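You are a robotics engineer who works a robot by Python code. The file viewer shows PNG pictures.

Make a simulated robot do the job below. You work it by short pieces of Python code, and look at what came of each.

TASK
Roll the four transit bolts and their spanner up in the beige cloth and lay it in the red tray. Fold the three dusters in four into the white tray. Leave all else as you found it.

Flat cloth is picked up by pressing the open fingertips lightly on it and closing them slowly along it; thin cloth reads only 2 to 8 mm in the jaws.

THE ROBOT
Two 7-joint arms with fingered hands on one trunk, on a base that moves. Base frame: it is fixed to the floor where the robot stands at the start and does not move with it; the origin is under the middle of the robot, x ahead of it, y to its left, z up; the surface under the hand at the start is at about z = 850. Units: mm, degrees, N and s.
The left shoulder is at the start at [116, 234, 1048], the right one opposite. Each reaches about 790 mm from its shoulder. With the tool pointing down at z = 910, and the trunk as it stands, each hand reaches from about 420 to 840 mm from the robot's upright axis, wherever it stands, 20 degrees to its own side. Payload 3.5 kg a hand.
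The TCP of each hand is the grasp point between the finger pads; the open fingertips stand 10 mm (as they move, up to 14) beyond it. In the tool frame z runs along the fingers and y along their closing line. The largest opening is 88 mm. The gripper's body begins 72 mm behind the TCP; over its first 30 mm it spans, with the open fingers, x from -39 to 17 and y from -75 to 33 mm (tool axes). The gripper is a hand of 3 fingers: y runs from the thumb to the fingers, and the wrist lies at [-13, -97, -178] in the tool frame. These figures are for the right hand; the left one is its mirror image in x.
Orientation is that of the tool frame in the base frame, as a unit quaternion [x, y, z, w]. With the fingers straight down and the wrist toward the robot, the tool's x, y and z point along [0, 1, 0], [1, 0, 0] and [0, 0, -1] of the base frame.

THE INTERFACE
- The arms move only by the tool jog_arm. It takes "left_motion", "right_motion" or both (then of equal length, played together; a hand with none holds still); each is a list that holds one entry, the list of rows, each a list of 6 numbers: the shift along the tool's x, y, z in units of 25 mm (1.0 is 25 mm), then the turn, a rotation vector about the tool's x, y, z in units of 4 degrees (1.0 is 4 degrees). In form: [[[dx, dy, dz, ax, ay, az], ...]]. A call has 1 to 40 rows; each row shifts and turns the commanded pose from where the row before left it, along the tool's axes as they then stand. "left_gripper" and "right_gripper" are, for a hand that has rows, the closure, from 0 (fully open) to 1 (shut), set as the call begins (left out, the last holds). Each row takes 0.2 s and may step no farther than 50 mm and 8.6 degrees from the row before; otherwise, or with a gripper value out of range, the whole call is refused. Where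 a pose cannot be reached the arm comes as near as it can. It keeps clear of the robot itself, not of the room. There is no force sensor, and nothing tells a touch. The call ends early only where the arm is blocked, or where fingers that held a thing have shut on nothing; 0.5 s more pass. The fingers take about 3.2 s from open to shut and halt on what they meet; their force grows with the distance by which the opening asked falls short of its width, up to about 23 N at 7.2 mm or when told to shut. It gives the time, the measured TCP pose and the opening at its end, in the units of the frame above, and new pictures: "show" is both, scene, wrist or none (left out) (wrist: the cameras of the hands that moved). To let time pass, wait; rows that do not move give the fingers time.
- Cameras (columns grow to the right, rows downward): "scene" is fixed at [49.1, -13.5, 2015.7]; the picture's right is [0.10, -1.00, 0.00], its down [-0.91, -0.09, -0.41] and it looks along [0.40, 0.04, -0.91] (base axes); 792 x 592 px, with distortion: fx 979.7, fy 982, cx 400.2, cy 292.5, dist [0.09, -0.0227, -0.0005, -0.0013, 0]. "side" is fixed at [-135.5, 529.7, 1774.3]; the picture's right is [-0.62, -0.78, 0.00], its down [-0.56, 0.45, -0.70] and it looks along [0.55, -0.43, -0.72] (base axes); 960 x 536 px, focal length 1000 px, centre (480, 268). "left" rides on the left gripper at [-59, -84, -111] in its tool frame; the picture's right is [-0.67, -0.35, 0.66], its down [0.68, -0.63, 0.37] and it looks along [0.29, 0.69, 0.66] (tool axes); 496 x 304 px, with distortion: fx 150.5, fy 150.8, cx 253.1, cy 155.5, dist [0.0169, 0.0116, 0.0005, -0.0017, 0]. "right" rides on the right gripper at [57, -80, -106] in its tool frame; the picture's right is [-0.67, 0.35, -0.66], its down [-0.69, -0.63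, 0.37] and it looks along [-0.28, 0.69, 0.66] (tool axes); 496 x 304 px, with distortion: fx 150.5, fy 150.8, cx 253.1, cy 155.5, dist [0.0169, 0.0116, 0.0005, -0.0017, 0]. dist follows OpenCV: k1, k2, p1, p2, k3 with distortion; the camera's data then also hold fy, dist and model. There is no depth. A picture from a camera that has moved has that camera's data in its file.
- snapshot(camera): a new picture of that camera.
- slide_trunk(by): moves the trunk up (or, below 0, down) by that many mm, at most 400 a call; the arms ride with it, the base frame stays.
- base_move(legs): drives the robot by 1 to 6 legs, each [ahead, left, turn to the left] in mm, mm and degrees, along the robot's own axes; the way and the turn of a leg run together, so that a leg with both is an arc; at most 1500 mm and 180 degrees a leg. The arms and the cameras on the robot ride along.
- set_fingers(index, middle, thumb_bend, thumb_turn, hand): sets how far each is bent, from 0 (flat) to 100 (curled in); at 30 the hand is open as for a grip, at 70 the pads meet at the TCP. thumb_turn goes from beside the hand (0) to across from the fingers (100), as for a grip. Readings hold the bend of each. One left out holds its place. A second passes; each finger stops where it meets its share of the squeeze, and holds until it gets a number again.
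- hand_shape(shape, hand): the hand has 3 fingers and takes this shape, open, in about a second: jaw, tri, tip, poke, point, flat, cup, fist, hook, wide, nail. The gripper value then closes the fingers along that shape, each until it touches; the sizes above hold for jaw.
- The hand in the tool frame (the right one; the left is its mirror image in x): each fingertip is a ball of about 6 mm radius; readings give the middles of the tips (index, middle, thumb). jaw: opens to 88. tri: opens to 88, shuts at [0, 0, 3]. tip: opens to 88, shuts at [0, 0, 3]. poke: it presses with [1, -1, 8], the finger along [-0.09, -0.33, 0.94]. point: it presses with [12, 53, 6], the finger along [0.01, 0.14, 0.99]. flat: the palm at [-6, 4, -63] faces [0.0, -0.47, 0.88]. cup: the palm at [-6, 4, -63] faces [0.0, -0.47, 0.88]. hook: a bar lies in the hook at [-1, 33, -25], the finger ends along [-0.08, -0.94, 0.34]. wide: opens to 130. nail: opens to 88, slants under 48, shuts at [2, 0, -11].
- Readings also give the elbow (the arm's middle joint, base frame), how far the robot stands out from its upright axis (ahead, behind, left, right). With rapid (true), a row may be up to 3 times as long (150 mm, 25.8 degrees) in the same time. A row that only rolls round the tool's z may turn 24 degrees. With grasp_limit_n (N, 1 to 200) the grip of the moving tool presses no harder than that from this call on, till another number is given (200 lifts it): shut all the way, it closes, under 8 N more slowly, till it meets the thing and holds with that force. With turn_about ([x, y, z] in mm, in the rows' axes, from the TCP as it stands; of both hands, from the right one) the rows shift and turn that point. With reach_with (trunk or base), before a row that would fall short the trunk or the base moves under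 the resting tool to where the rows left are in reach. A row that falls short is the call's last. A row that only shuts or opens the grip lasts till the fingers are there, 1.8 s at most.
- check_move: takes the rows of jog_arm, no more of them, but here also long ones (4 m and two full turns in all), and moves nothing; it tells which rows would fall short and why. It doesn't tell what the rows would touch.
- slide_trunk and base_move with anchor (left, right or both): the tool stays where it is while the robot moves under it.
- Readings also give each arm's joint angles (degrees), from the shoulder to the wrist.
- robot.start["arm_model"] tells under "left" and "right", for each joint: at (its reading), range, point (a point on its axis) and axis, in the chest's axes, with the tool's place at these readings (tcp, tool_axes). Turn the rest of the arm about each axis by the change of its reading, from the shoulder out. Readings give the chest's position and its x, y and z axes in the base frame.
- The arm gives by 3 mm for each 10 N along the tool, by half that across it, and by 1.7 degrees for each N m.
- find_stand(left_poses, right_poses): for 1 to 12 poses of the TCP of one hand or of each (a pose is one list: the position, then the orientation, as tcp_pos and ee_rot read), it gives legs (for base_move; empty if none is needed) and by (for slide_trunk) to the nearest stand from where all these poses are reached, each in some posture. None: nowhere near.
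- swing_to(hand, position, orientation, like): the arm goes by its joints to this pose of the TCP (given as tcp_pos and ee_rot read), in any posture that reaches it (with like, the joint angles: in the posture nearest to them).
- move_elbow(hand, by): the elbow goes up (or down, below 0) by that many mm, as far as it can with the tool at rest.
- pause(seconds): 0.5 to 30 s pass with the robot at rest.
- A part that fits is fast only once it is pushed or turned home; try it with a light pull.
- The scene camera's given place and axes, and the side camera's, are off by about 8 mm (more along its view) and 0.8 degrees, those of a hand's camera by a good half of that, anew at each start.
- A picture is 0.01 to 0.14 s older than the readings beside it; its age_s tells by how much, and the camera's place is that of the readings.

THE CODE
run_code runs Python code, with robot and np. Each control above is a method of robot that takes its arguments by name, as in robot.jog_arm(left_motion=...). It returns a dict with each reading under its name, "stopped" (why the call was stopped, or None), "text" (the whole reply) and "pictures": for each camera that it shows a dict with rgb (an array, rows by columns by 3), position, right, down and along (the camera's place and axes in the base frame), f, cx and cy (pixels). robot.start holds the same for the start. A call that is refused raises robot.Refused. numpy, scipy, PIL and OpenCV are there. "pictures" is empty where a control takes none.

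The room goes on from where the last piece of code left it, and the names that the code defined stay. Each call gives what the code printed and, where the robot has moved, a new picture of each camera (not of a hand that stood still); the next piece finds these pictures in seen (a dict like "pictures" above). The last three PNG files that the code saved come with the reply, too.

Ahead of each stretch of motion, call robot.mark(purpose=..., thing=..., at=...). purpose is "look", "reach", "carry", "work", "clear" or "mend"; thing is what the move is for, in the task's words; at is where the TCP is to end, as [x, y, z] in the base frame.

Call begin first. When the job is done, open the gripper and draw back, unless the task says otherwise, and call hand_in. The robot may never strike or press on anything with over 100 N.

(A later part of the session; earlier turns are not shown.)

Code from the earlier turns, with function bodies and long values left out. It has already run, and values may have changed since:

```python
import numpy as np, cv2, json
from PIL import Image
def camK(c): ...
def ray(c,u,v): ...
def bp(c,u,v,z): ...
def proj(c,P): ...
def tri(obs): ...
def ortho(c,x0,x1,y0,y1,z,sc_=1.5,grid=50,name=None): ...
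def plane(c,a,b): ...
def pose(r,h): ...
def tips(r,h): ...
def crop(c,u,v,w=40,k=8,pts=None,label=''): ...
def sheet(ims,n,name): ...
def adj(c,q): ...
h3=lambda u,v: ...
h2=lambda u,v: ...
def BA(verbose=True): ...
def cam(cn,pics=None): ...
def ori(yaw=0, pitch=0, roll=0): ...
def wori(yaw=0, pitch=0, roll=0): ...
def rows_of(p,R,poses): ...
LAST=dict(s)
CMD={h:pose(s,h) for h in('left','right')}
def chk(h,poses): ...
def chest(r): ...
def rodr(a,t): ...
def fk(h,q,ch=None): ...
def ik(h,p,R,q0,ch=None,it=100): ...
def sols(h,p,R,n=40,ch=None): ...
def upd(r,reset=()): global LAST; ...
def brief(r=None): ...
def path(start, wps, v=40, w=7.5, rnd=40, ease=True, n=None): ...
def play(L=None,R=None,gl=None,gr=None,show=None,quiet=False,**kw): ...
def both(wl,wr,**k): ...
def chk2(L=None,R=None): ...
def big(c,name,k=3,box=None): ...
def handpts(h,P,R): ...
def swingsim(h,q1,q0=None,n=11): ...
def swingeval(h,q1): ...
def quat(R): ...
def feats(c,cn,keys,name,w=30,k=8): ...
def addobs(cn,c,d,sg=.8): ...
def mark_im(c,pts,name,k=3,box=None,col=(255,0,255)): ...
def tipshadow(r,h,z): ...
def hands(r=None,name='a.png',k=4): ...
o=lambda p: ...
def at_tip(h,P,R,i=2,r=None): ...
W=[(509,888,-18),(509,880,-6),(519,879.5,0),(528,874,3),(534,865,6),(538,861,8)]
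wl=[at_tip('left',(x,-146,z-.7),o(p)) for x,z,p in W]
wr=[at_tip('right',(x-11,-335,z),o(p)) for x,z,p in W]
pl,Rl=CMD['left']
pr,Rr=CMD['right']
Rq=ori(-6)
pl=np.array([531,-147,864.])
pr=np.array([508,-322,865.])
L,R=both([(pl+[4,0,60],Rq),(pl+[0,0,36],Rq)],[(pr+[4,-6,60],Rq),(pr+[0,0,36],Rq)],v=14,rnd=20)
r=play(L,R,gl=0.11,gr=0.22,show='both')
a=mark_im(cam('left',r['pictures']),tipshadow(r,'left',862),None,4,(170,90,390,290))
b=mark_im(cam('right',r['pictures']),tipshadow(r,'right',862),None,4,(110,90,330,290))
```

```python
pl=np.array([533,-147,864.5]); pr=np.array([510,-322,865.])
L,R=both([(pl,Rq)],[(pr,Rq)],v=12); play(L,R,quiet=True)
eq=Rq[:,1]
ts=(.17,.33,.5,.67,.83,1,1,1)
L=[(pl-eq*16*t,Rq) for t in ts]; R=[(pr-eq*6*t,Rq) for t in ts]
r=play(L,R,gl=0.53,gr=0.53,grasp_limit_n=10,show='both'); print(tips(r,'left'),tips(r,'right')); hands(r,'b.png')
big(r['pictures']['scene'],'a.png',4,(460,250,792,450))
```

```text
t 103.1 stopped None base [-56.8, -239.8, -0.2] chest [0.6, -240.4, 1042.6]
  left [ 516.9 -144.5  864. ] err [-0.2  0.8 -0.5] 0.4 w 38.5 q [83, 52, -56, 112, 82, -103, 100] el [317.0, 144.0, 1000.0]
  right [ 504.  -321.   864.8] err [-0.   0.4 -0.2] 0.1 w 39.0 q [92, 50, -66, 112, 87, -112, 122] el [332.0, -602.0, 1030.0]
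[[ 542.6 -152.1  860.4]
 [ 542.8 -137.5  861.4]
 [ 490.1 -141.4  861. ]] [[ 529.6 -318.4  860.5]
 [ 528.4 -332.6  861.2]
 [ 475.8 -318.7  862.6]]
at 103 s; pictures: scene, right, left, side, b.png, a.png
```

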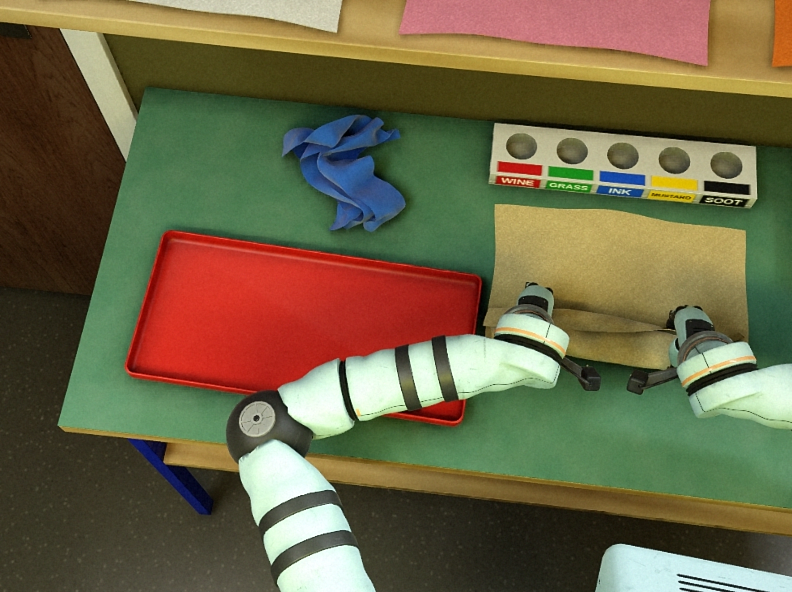

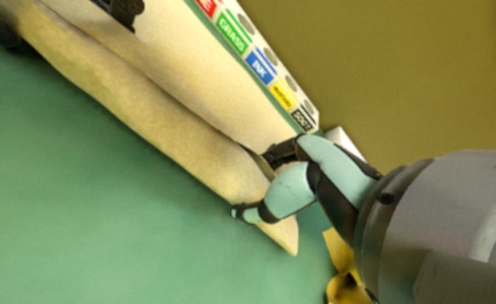

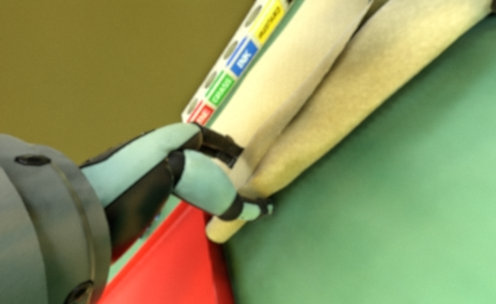

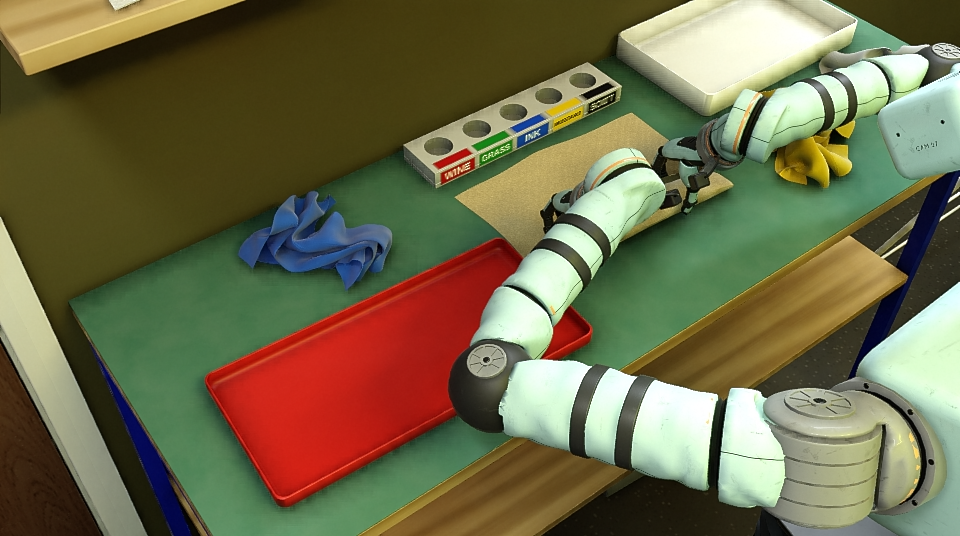

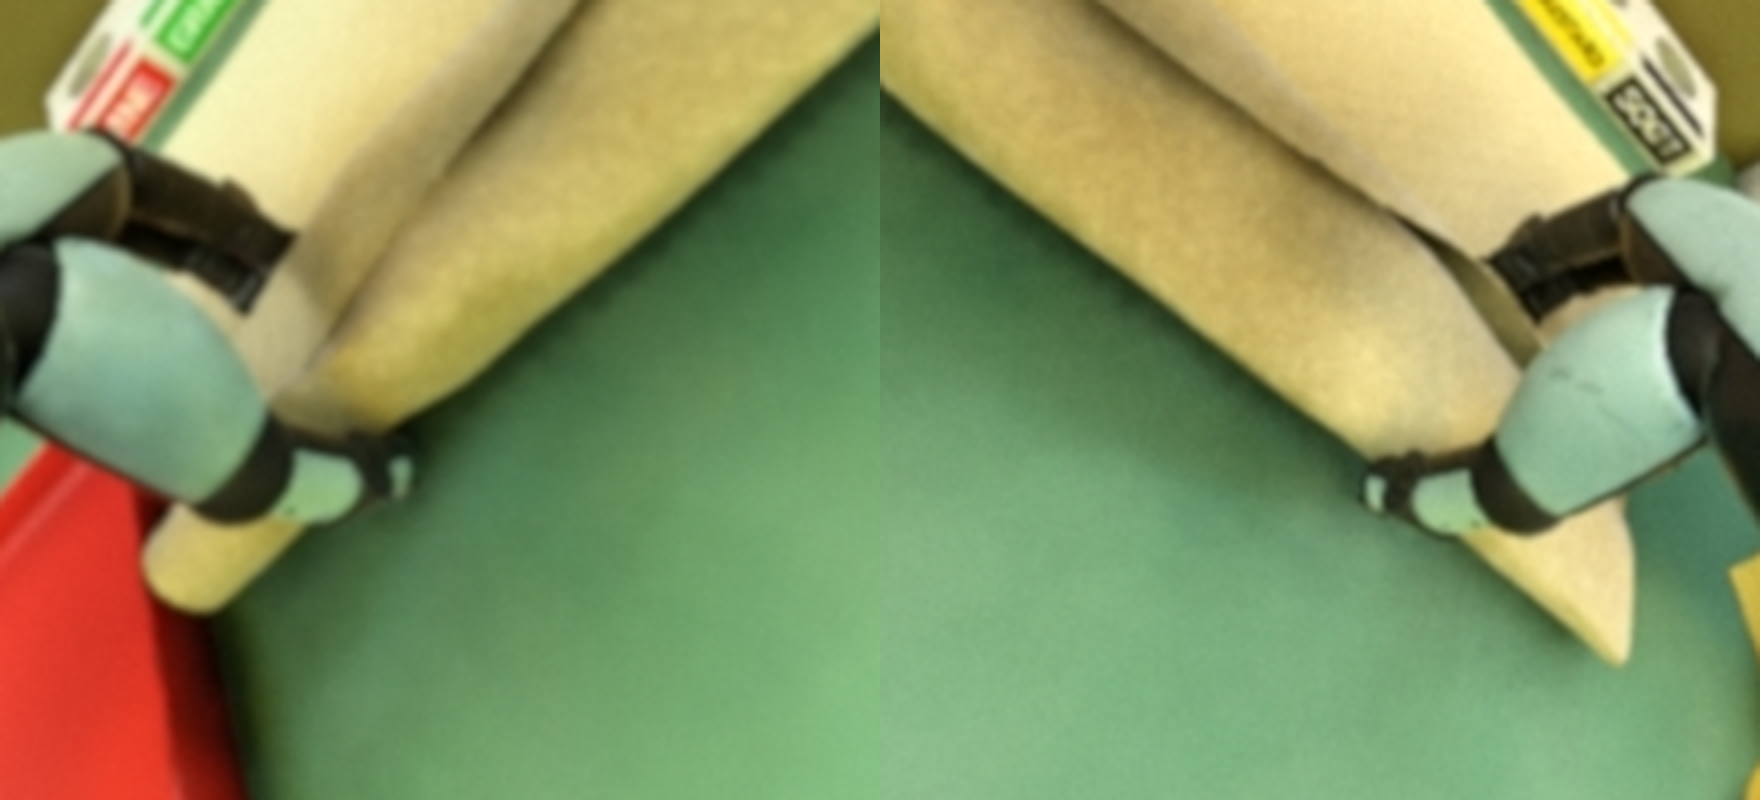

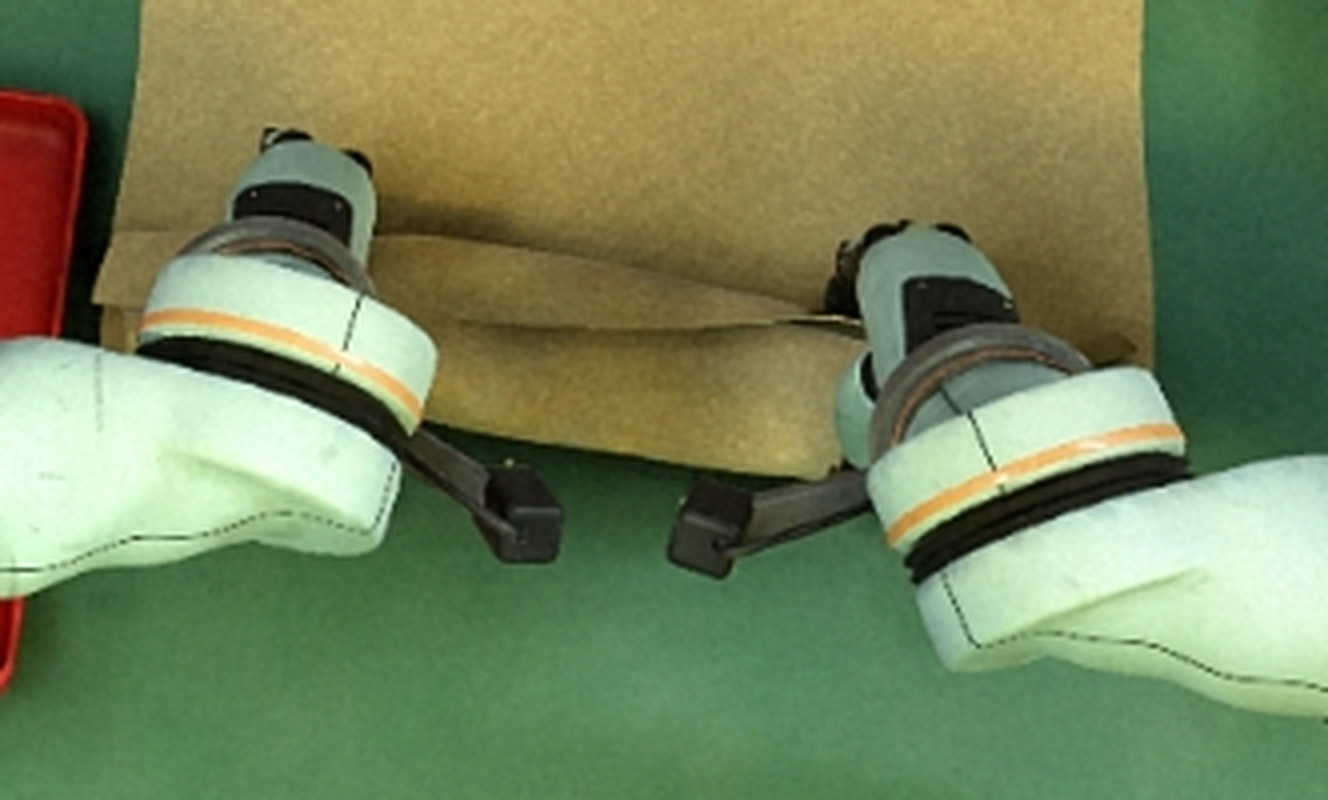

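```python
robot.mark(purpose='clear',thing='bundle of bolts',at=[517,-145,910])
play([CMD['left']],[CMD['right']],gl=0.42,gr=0.42,quiet=True)
robot.mark(purpose='reach',thing='far edge of the beige cloth',at=[668,-147,860])
pl=CMD['left'][0]; pr=CMD['right'][0]; Ry=ori(-2)
L,R=both([(pl+[0,0,60],Rq),((660,-147,925),Ry),((668,-147,890),Ry)],[(pr+[0,0,60],Rq),((650,-367,925),Ry),((658,-367,890),Ry)],v=28,rnd=30); print(len(L),chk2(L,R))
r=play(L,R,gl=0.5,gr=0.5,show='both'); print(tips(r,'left'),tips(r,'right'))
a=ortho(cam('left',r['pictures']),600,750,-440,-50,851.5,sc_=3.5,grid=20); b=ortho(cam('right',r['pictures']),600,750,-440,-50,851.5,sc_=3.5,grid=20)
Image.fromarray(np.vstack([a,b])).save('b.png')
ortho(cam('scene',r['pictures']),430,730,-440,-50,866,sc_=3.5,grid=20,name='a.png');
```

```text
11 every row is in reach
t 106.7 stopped None base [-56.8, -239.8, -0.2] chest [0.8, -240.6, 1042.6]
  left [ 668.  -146.2  888.6] err [ 0.   0.8 -1.4] 0.3 w 43.4 q [93, 36, -53, 66, 77, -90, 72] el [353.0, 55.0, 1018.0]
  right [ 657.9 -366.9  889.5] err [-0.1  0.1 -0.5] 0.3 w 43.7 q [92, 42, -56, 73, 79, -91, 78] el [345.0, -567.0, 1025.0]
[[ 696.  -151.4  885.4]
 [ 696.1 -138.5  886.7]
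 [ 640.4 -144.6  886. ]] [[ 685.7 -362.8  886.8]
 [ 684.8 -377.1  886.6]
 [ 630.1 -365.8  887.5]]
at 107 s; pictures: scene, right, left, side, b.png, a.png
```

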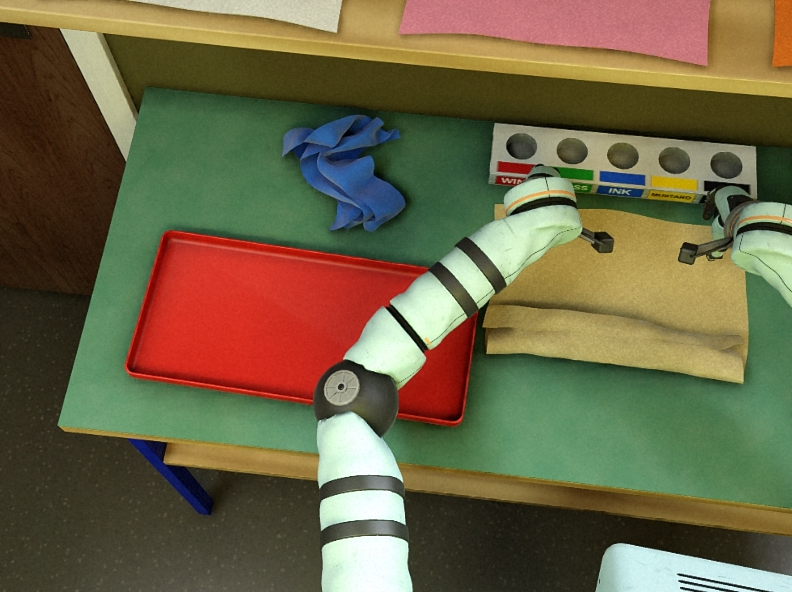

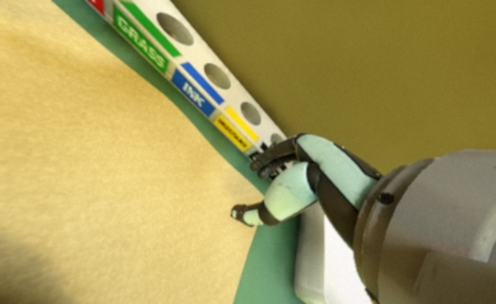

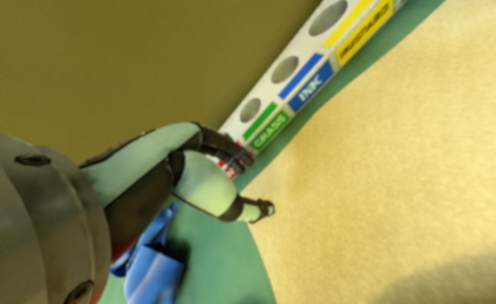

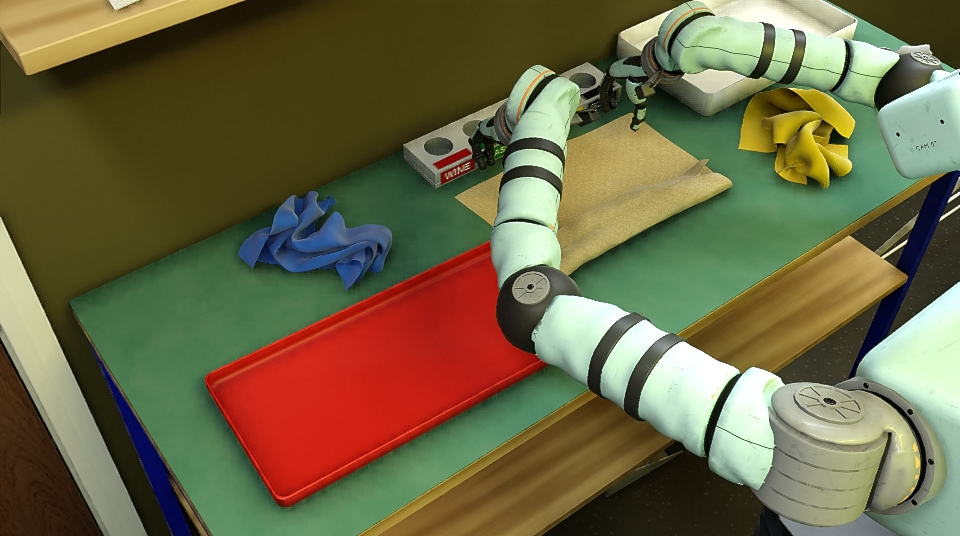

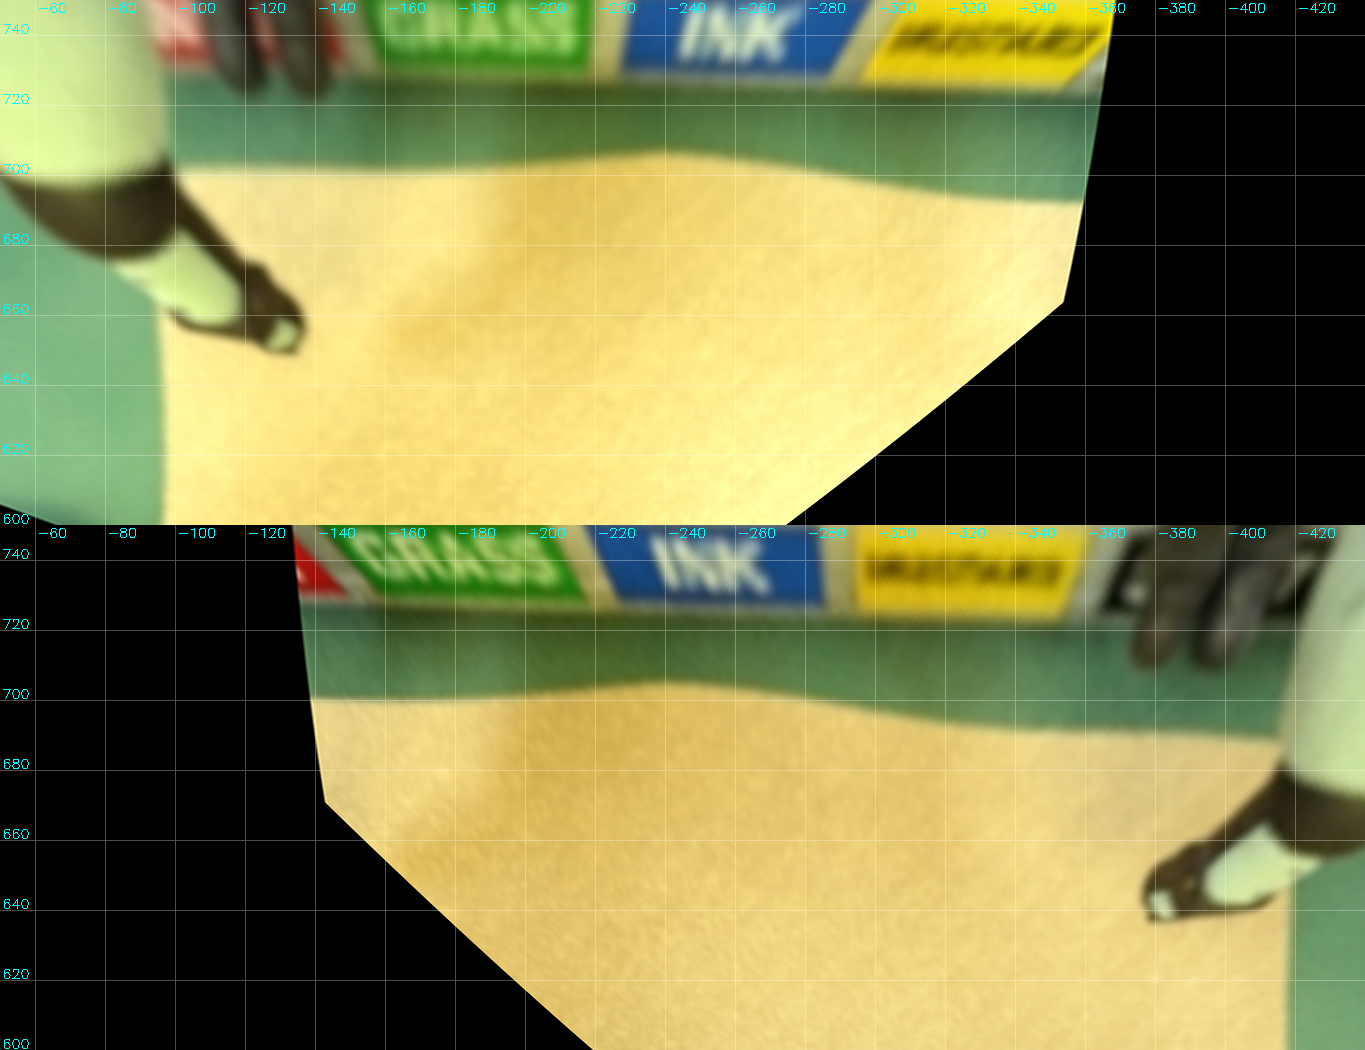

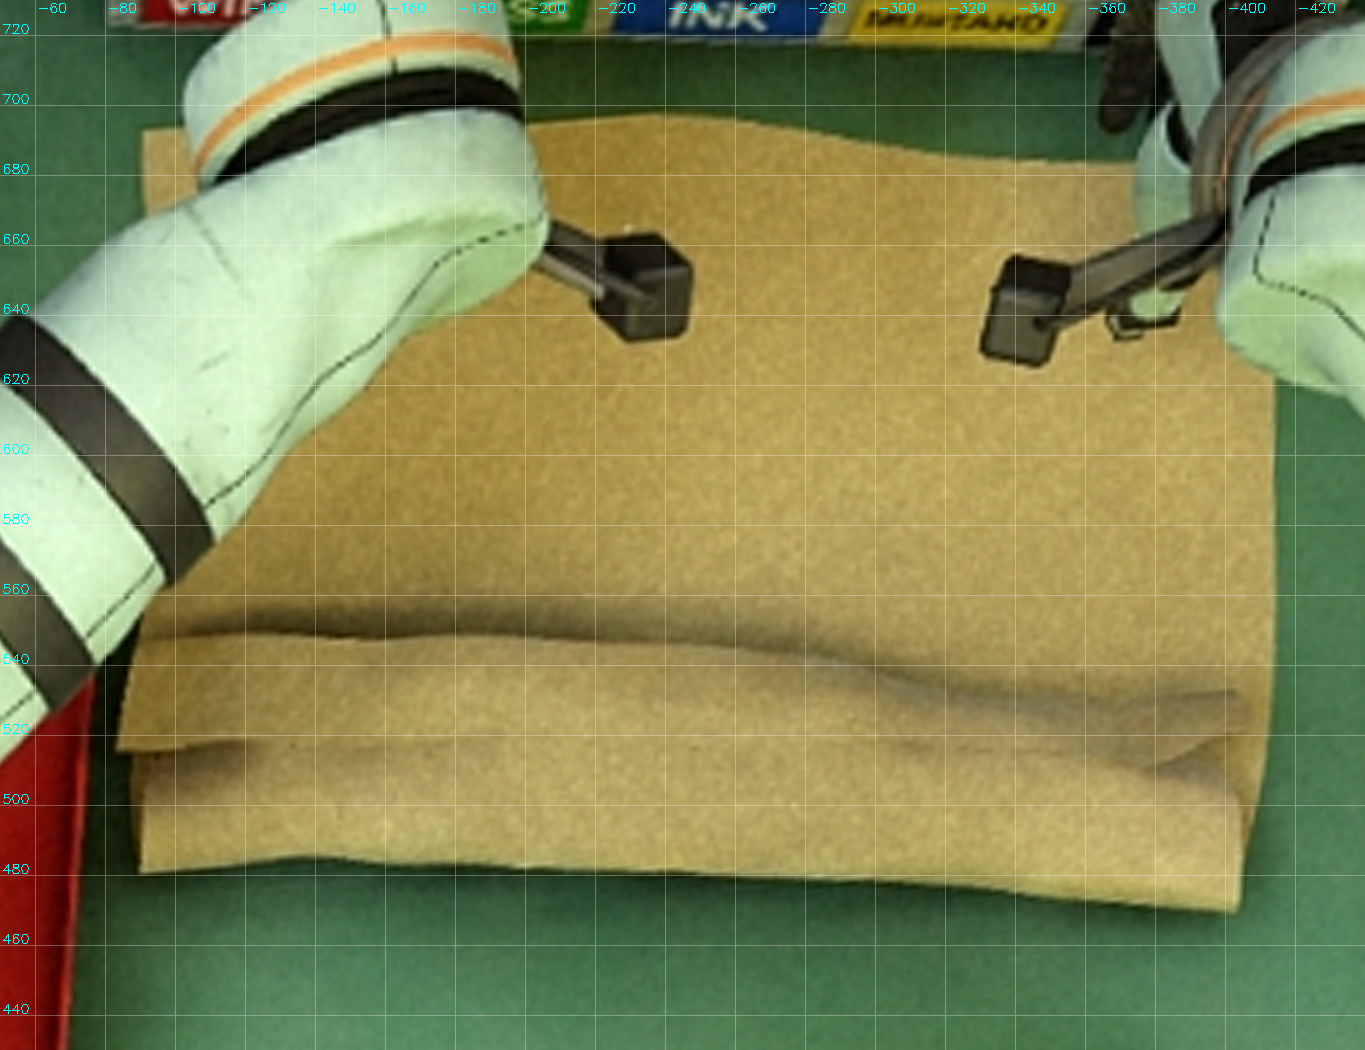

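```python
pl=np.array([667,-147,858.5]); pr=np.array([657,-367,857.8])
L,R=both([(pl+[0,0,6],Ry),(pl,Ry)],[(pr+[0,0,6],Ry),(pr,Ry)],v=9,rnd=0)
r=play(L,R); print(tips(r,'left'),tips(r,'right'))
robot.mark(purpose='work',thing='pinch the far edge of the beige cloth',at=(pl+[-18,0,0]).tolist())
def step(d,g,dz=0,n=3,hs=('left','right'),**k):
    a={}
    for h in hs:
        p,R=CMD[h]; a[h]=[(p+(R[:,1]*d+np.array([0,0,dz]))*(i+1)/n,R) for i in range(n)]
    r=play(a.get('left'),a.get('right'),gl=g,gr=g,**k)
    for h in hs: print(h,tips(r,h).round(1).tolist())
    return r
r=step(-7,0.66,grasp_limit_n=200,show='wrist'); hands(r,'a.png')
r=step(-6,0.8,show='wrist'); hands(r,'b.png')
```

```text
t 107.9 stopped None base [-56.8, -239.8, -0.2] chest [-0.4, -240.4, 1043.0]
  left [ 666.6 -145.7  860.1] err [-0.4  1.3  1.6] 0.1 w 43.2 q [90, 35, -54, 66, 74, -87, 72] el [350.0, 56.0, 1002.0]
  right [ 656.9 -366.6  860.3] err [-0.1  0.4  2.5] 0.5 w 44.2 q [89, 42, -57, 73, 75, -88, 78] el [343.0, -569.0, 1009.0]
[[ 694.6 -151.   857. ]
 [ 694.7 -138.   858.3]
 [ 639.  -144.1  857.4]] [[ 684.7 -362.5  857.8]
 [ 683.8 -376.8  857.6]
 [ 629.1 -365.5  858.1]]
STOPPED stopped in row 3 (left hand): the held thing left the tool; the commanded pose is now the measured one time_s: 109.8
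left_tcp_pos: [658.6, -145.6, 860.3]
left_ee_rot: [0.719, 0.695, 0.001, -0.001]
left_gripper_width: 32.2
left_shape: jaw
left_bend: [54.0, 57.0, 56.0, 100.0]
left_fingertips: [[-5.4, 24.0, 3.5], [9.0, 20.4, 2.8], [0.4, -23.7, 2.9]]
left_joint angles: [89.6, 36.1, -54.0, 69.1, 73.9, -87.9, 73.5]
left_elbow: [349.0, 62.0, 1000.0]
right_tcp_pos: [648.3, -366.1, 860.9]
right_ee_rot: [0.721, 0.693, 0.002, 0.001]
right_gripper_width: 30.2
right_shape: jaw
right_bend: [55.0, 57.0, 55.0, 100.0]
right_fingertips: [[5.0, 20.9, 3.8], [-9.0, 19.1, 2.8], [1.0, -22.5, 3.4]]
right_joint angles:
t 109.8 stopped stopped in row 3 (left hand): the held thing left the tool; the commanded pose is now the measured one base [-56.9, -239.8, -0.2] chest [-1.6, -240.6, 1042.8]
  left [ 658.6 -145.6  860.3] err [-1.4  1.2  1.8] 0.2 w 32.2 q [90, 36, -54, 69, 74, -88, 74] el [349.0, 62.0, 1000.0]
  right [ 648.3 -366.1  860.9] err [-1.7  0.7  3.1] 0.4 w 30.2 q [89, 42, -57, 76, 76, -89, 80] el [342.0, -573.0, 1008.0]
Traceback (most recent call last):
  File "code48", line 13, in <module>
    r=step(-7,0.66,grasp_limit_n=200,show='wrist'); hands(r,'a.png')
  File "code48", line 10, in step
    r=play(a.get('left'),a.get('right'),gl=g,gr=g,**k)
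  File "code11", line 33, in play
    raise RuntimeError('stopped')
RuntimeError: stopped
at 110 s; pictures: scene, right, left, side
```

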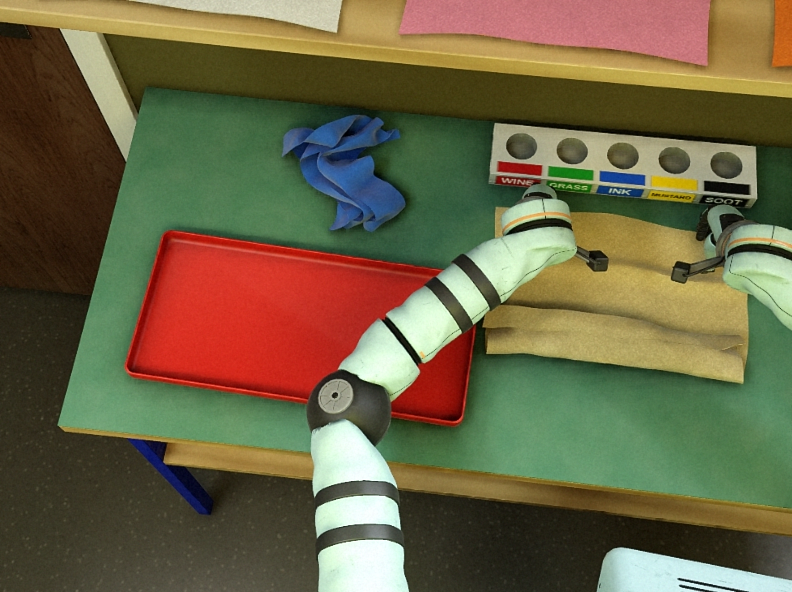

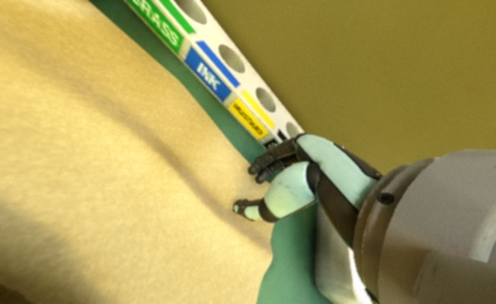

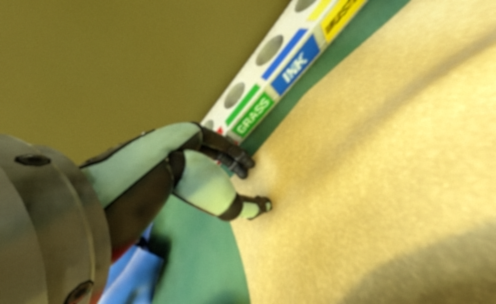

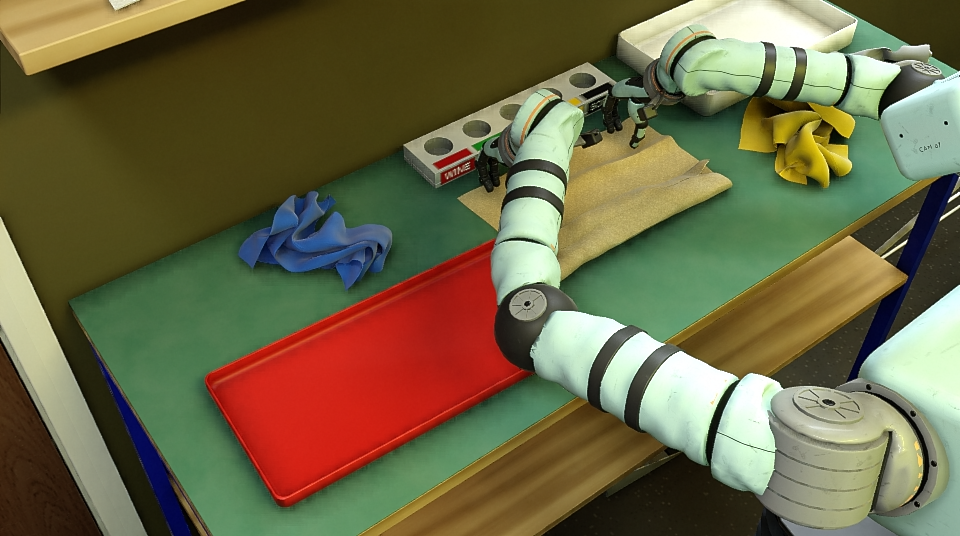

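```python
print(tips(LAST,'left'),tips(LAST,'right'))
a=ortho(cam('left'),560,740,-440,-50,851.5,sc_=3.5,grid=20); b=ortho(cam('right'),560,740,-440,-50,851.5,sc_=3.5,grid=20)
Image.fromarray(np.vstack([a,b])).save('b.png')
hands(None,'a.png'); big(seen['side'],'c.png',5,(440,70,760,290))
```

```text
[[ 682.4 -151.8  856.8]
 [ 679.3 -137.3  857.5]
 [ 634.9 -144.4  857.4]] [[ 669.4 -361.9  857.2]
 [ 667.  -375.8  858.2]
 [ 625.9 -364.2  857.4]]
at 110 s; pictures: b.png, a.png, c.png
```

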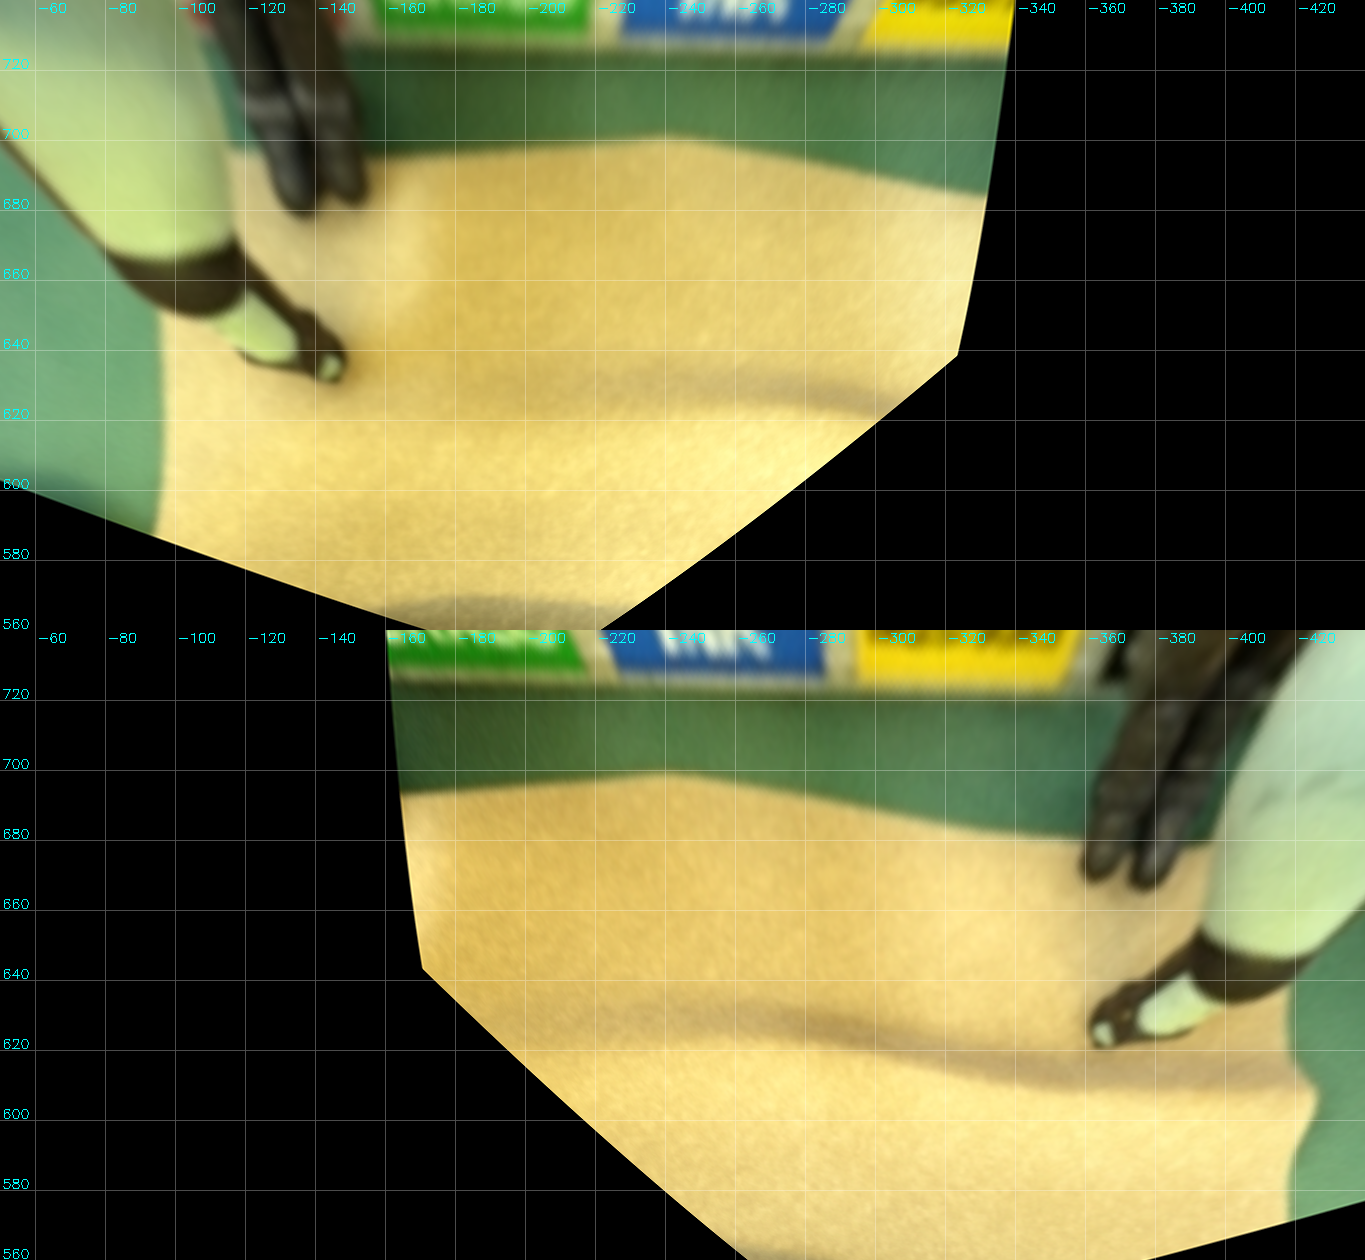

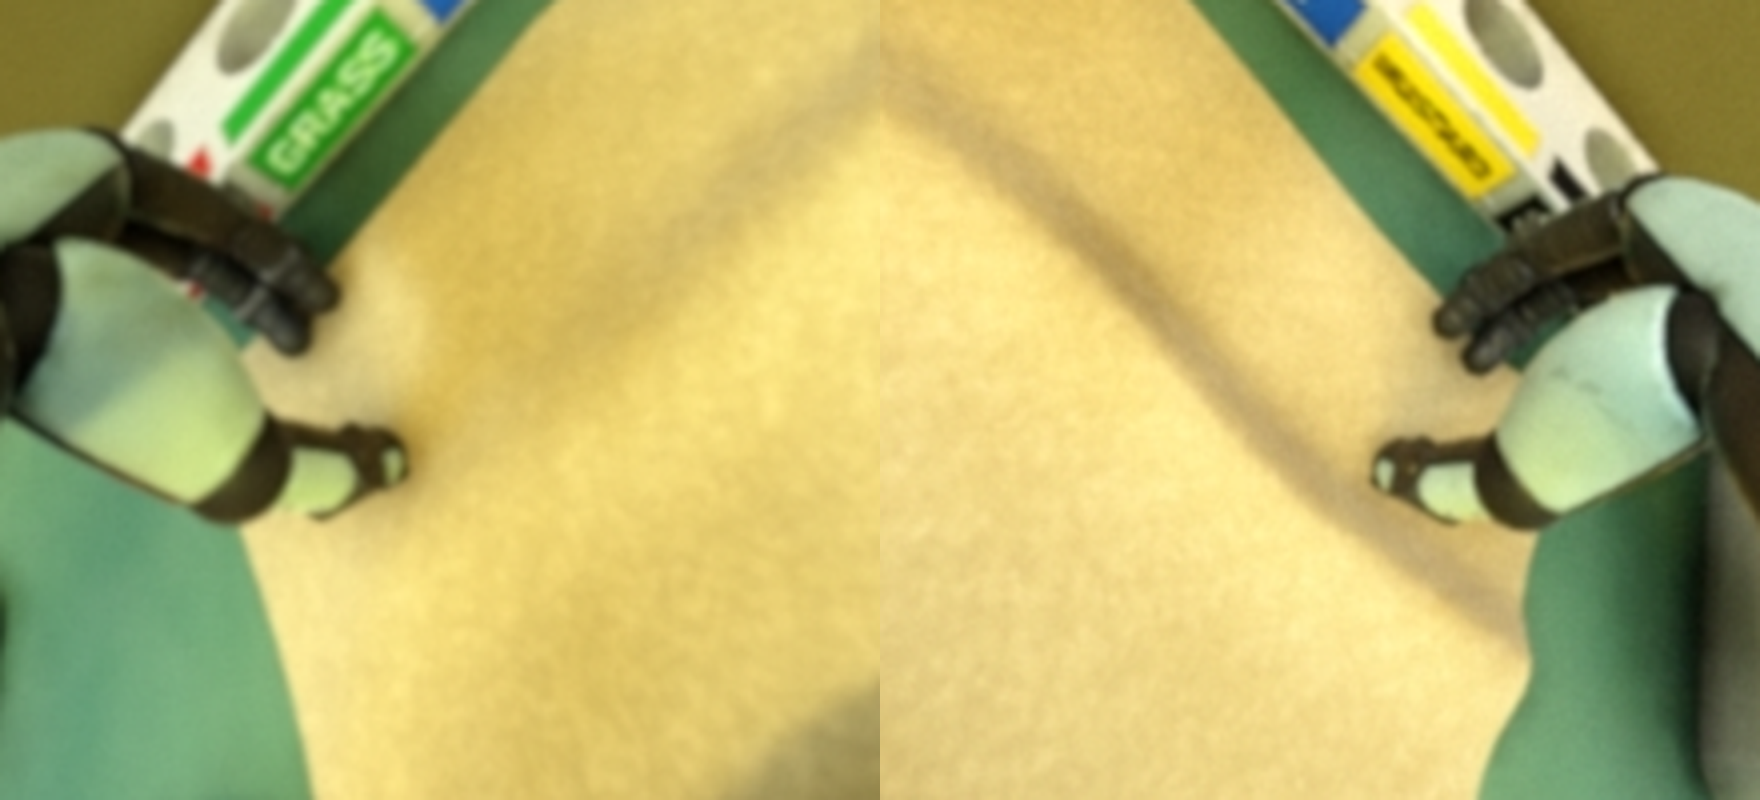

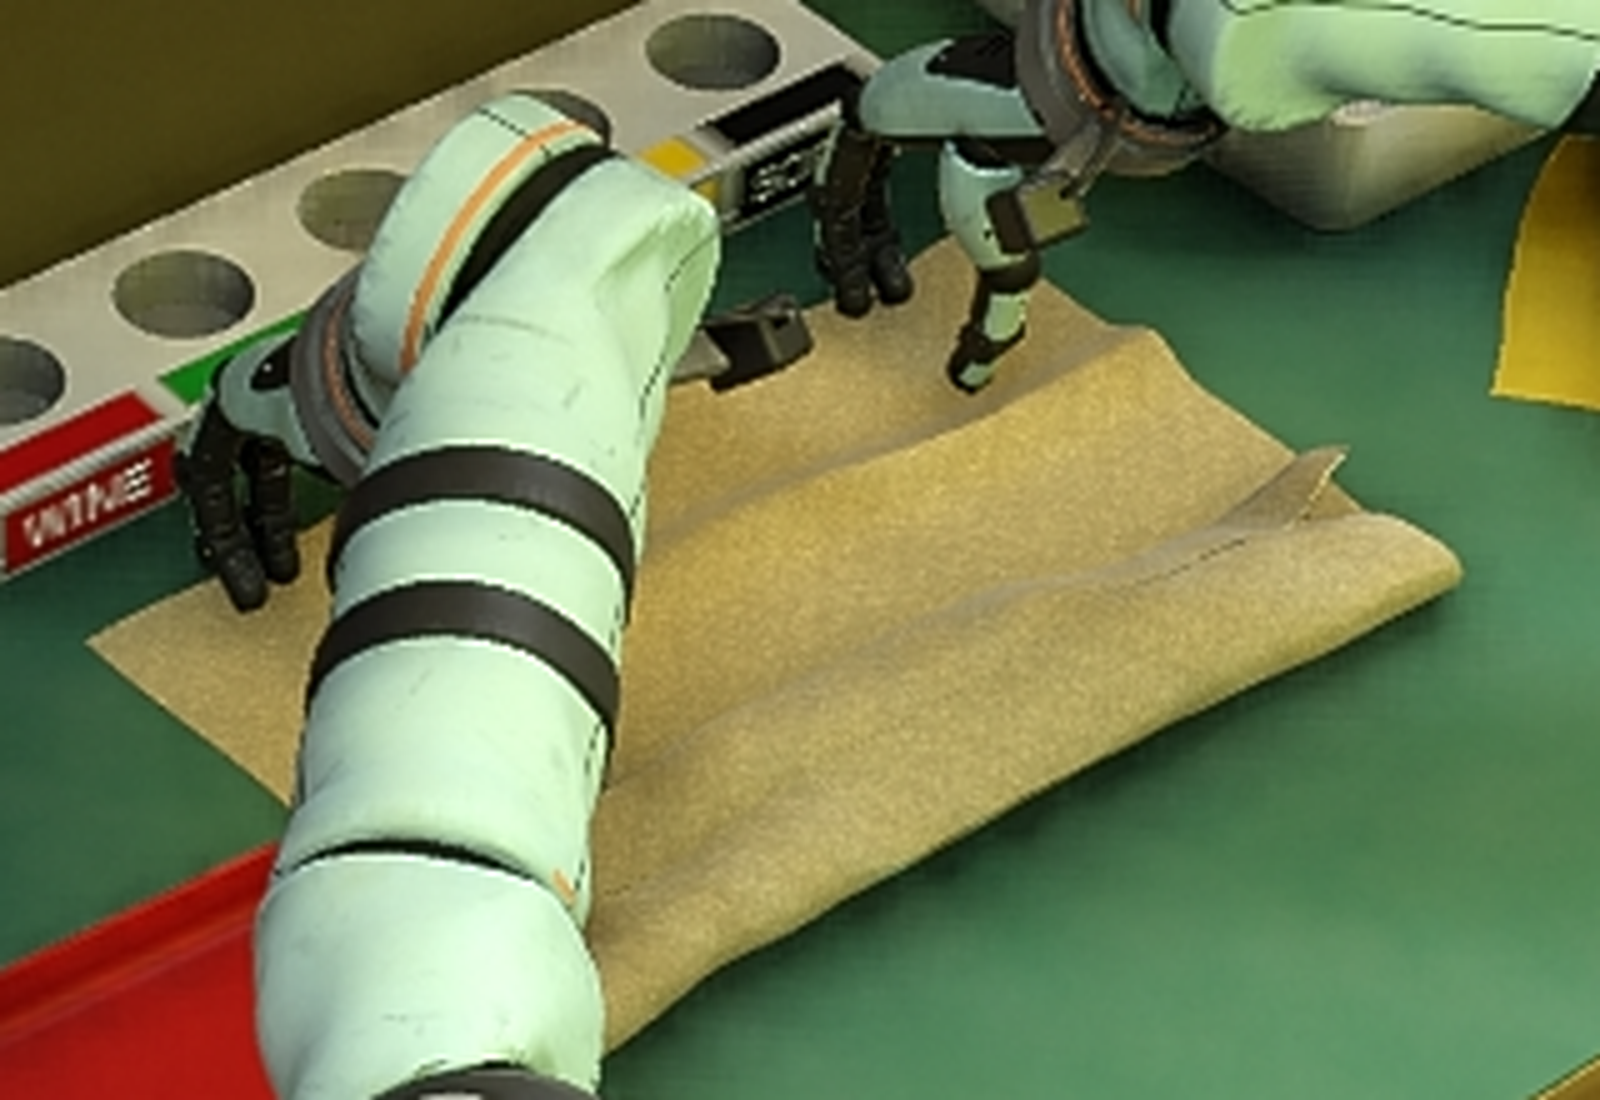

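```python
robot.mark(purpose='mend',thing='smooth the wave out of the beige cloth',at=[668,-146,860])
pl=CMD['left'][0]; pr=CMD['right'][0]
L=[(pl+d,Ry) for d in([0,0,-1.8],[4,0,-1.8],[8,0,-1.8],[9,0,-1.8])]; R=[(pr+d,Ry) for d in([0,0,-2.8],[5,0,-2.8],[10,0,-2.8],[13,0,-2.8])]
play(L,R,quiet=True)
robot.mark(purpose='reach',thing='bundle of bolts in the beige cloth',at=[470,-165,930])
pl=CMD['left'][0]; pr=CMD['right'][0]
Rl=wori(-2,20,-8); Rr=wori(-2,20,8)
L,R=both([(pl+[0,0,60],Ry),((470,-160,940),Rl)],[(pr+[0,0,60],Ry),((462,-325,940),Rr)],v=30,rnd=35); print(len(L),chk2(L,R))
```

```text
11 every row is in reach
at 111 s; pictures: scene, right, left, side
```

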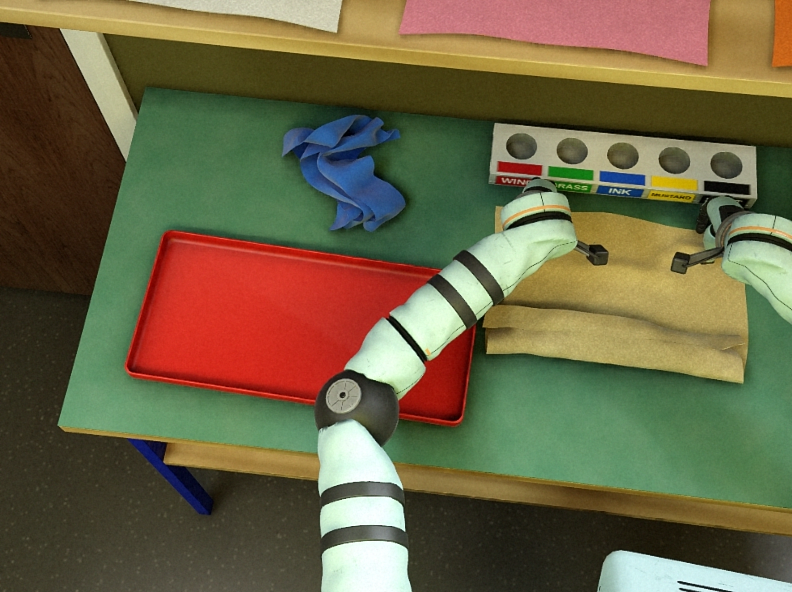

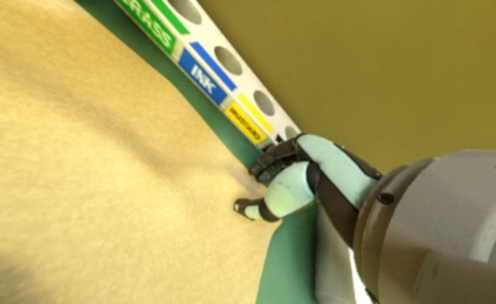

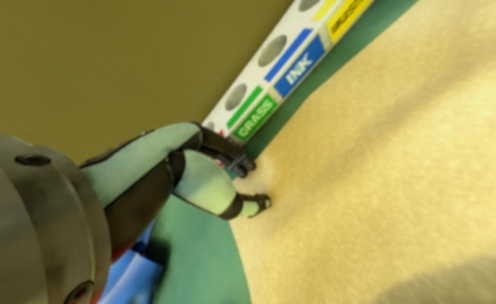

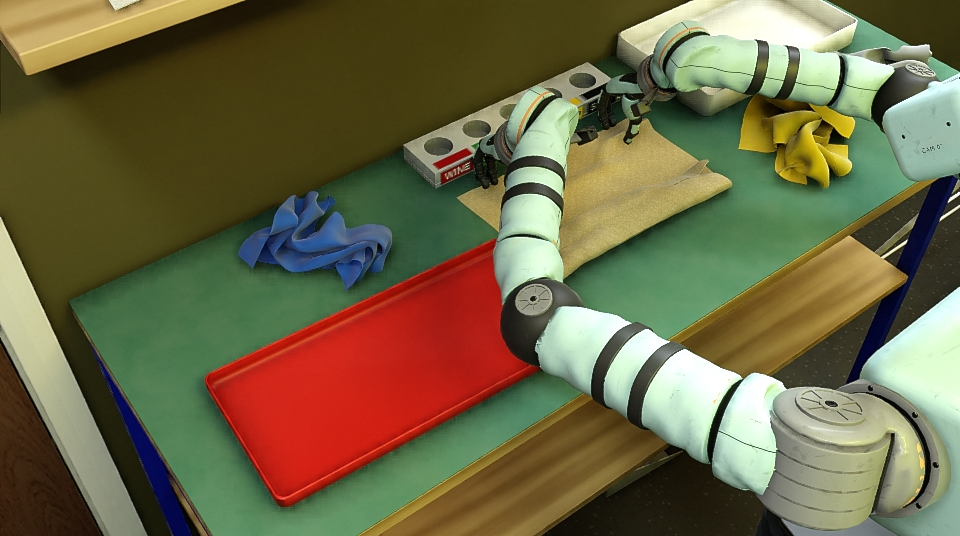

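```python
Rl=ori(-10,18); Rr=ori(6,18)
L,R=both([(pl+[0,0,60],Ry),((462,-156,920),Rl)],[(pr+[0,0,60],Ry),((452,-322,920),Rr)],v=30,rnd=35); print(len(L),chk2(L,R))
play(L,R,quiet=True)
for h in('left','right'):
    r=upd(robot.hand_shape(shape='flat',hand=h)); print(r[h+'_fingertips'],r[h+'_bend'],tips(r,h))
brief()
```

```text
11 every row is in reach
[[-9.2, 77.1, -16.8], [8.7, 83.8, -11.2], [-38.0, 44.1, -36.2]] [4.0, 4.0, 71.0, 22.0] [[ 528.4 -176.1  958.7]
 [ 539.5 -159.9  955.4]
 [ 486.6 -197.9  967. ]]
[[9.2, 78.0, -18.1], [-9.0, 83.8, -11.3], [37.7, 43.8, -37.5]] [4.0, 5.0, 72.0, 22.0] [[ 520.1 -305.5  960.2]
 [ 529.7 -322.8  955.6]
 [ 478.7 -281.4  967.9]]
t 115.9 stopped None base [-56.8, -239.8, -0.2] chest [-0.3, -240.4, 1042.7]
  left [ 463.  -155.3  918.6] err [ 1.   0.7 -1.4] 0.3 w 0.0 q [82, 56, -54, 134, 71, -110, 113] el [304.0, 166.0, 1007.0]
  right [ 453.1 -322.1  918.6] err [ 1.1 -0.1 -1.4] 0.4 w 80.6 q [88, 56, -60, 136, 74, -116, 125] el [313.0, -636.0, 1030.0]
at 116 s; pictures: scene, right, left, side
```

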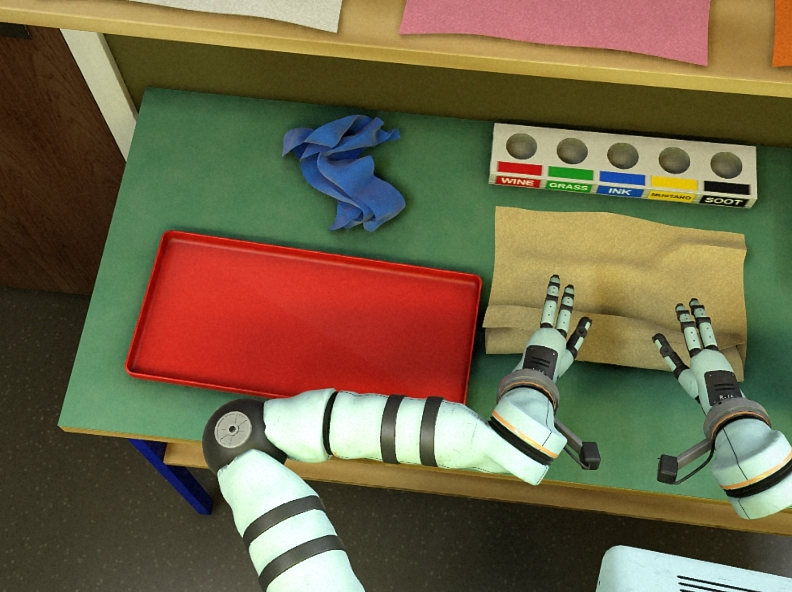

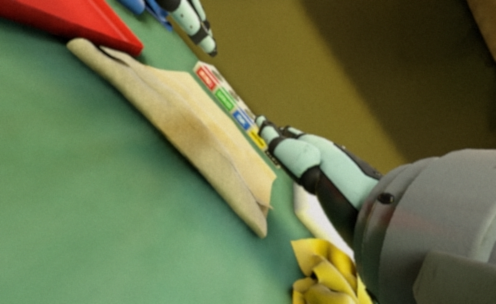

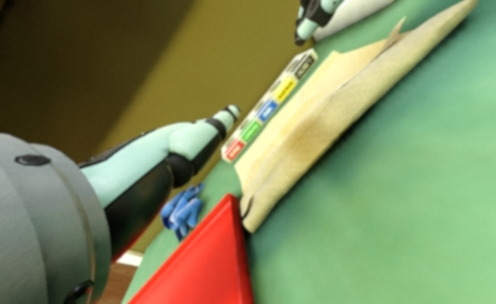

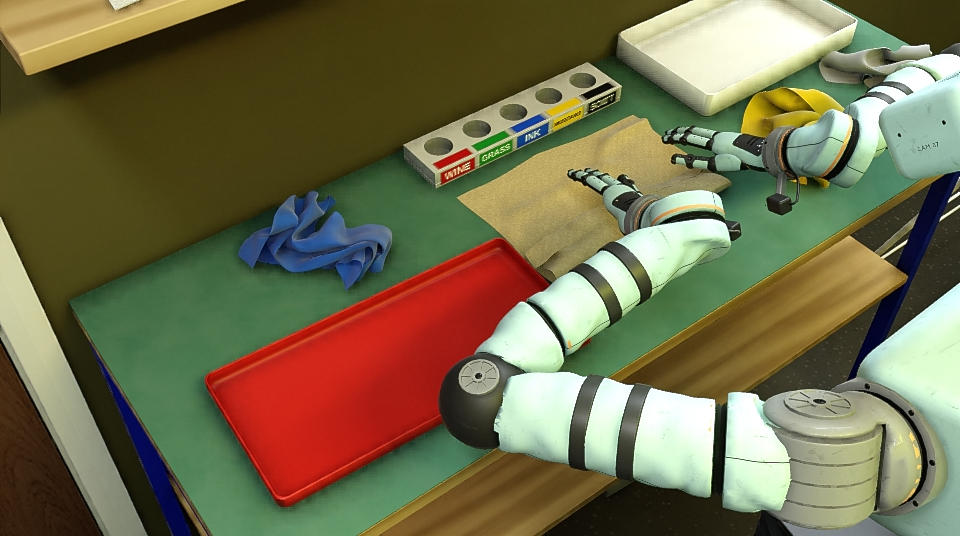

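```python
big(seen['side'],'a.png',5,(540,100,860,270)); big(seen['scene'],'b.png',4,(470,190,792,500))
Image.fromarray(np.vstack([mark_im(seen[h],None,None,3) for h in('left','right')])).save('c.png')
```

```text
at 116 s; pictures: a.png, b.png, c.png
```

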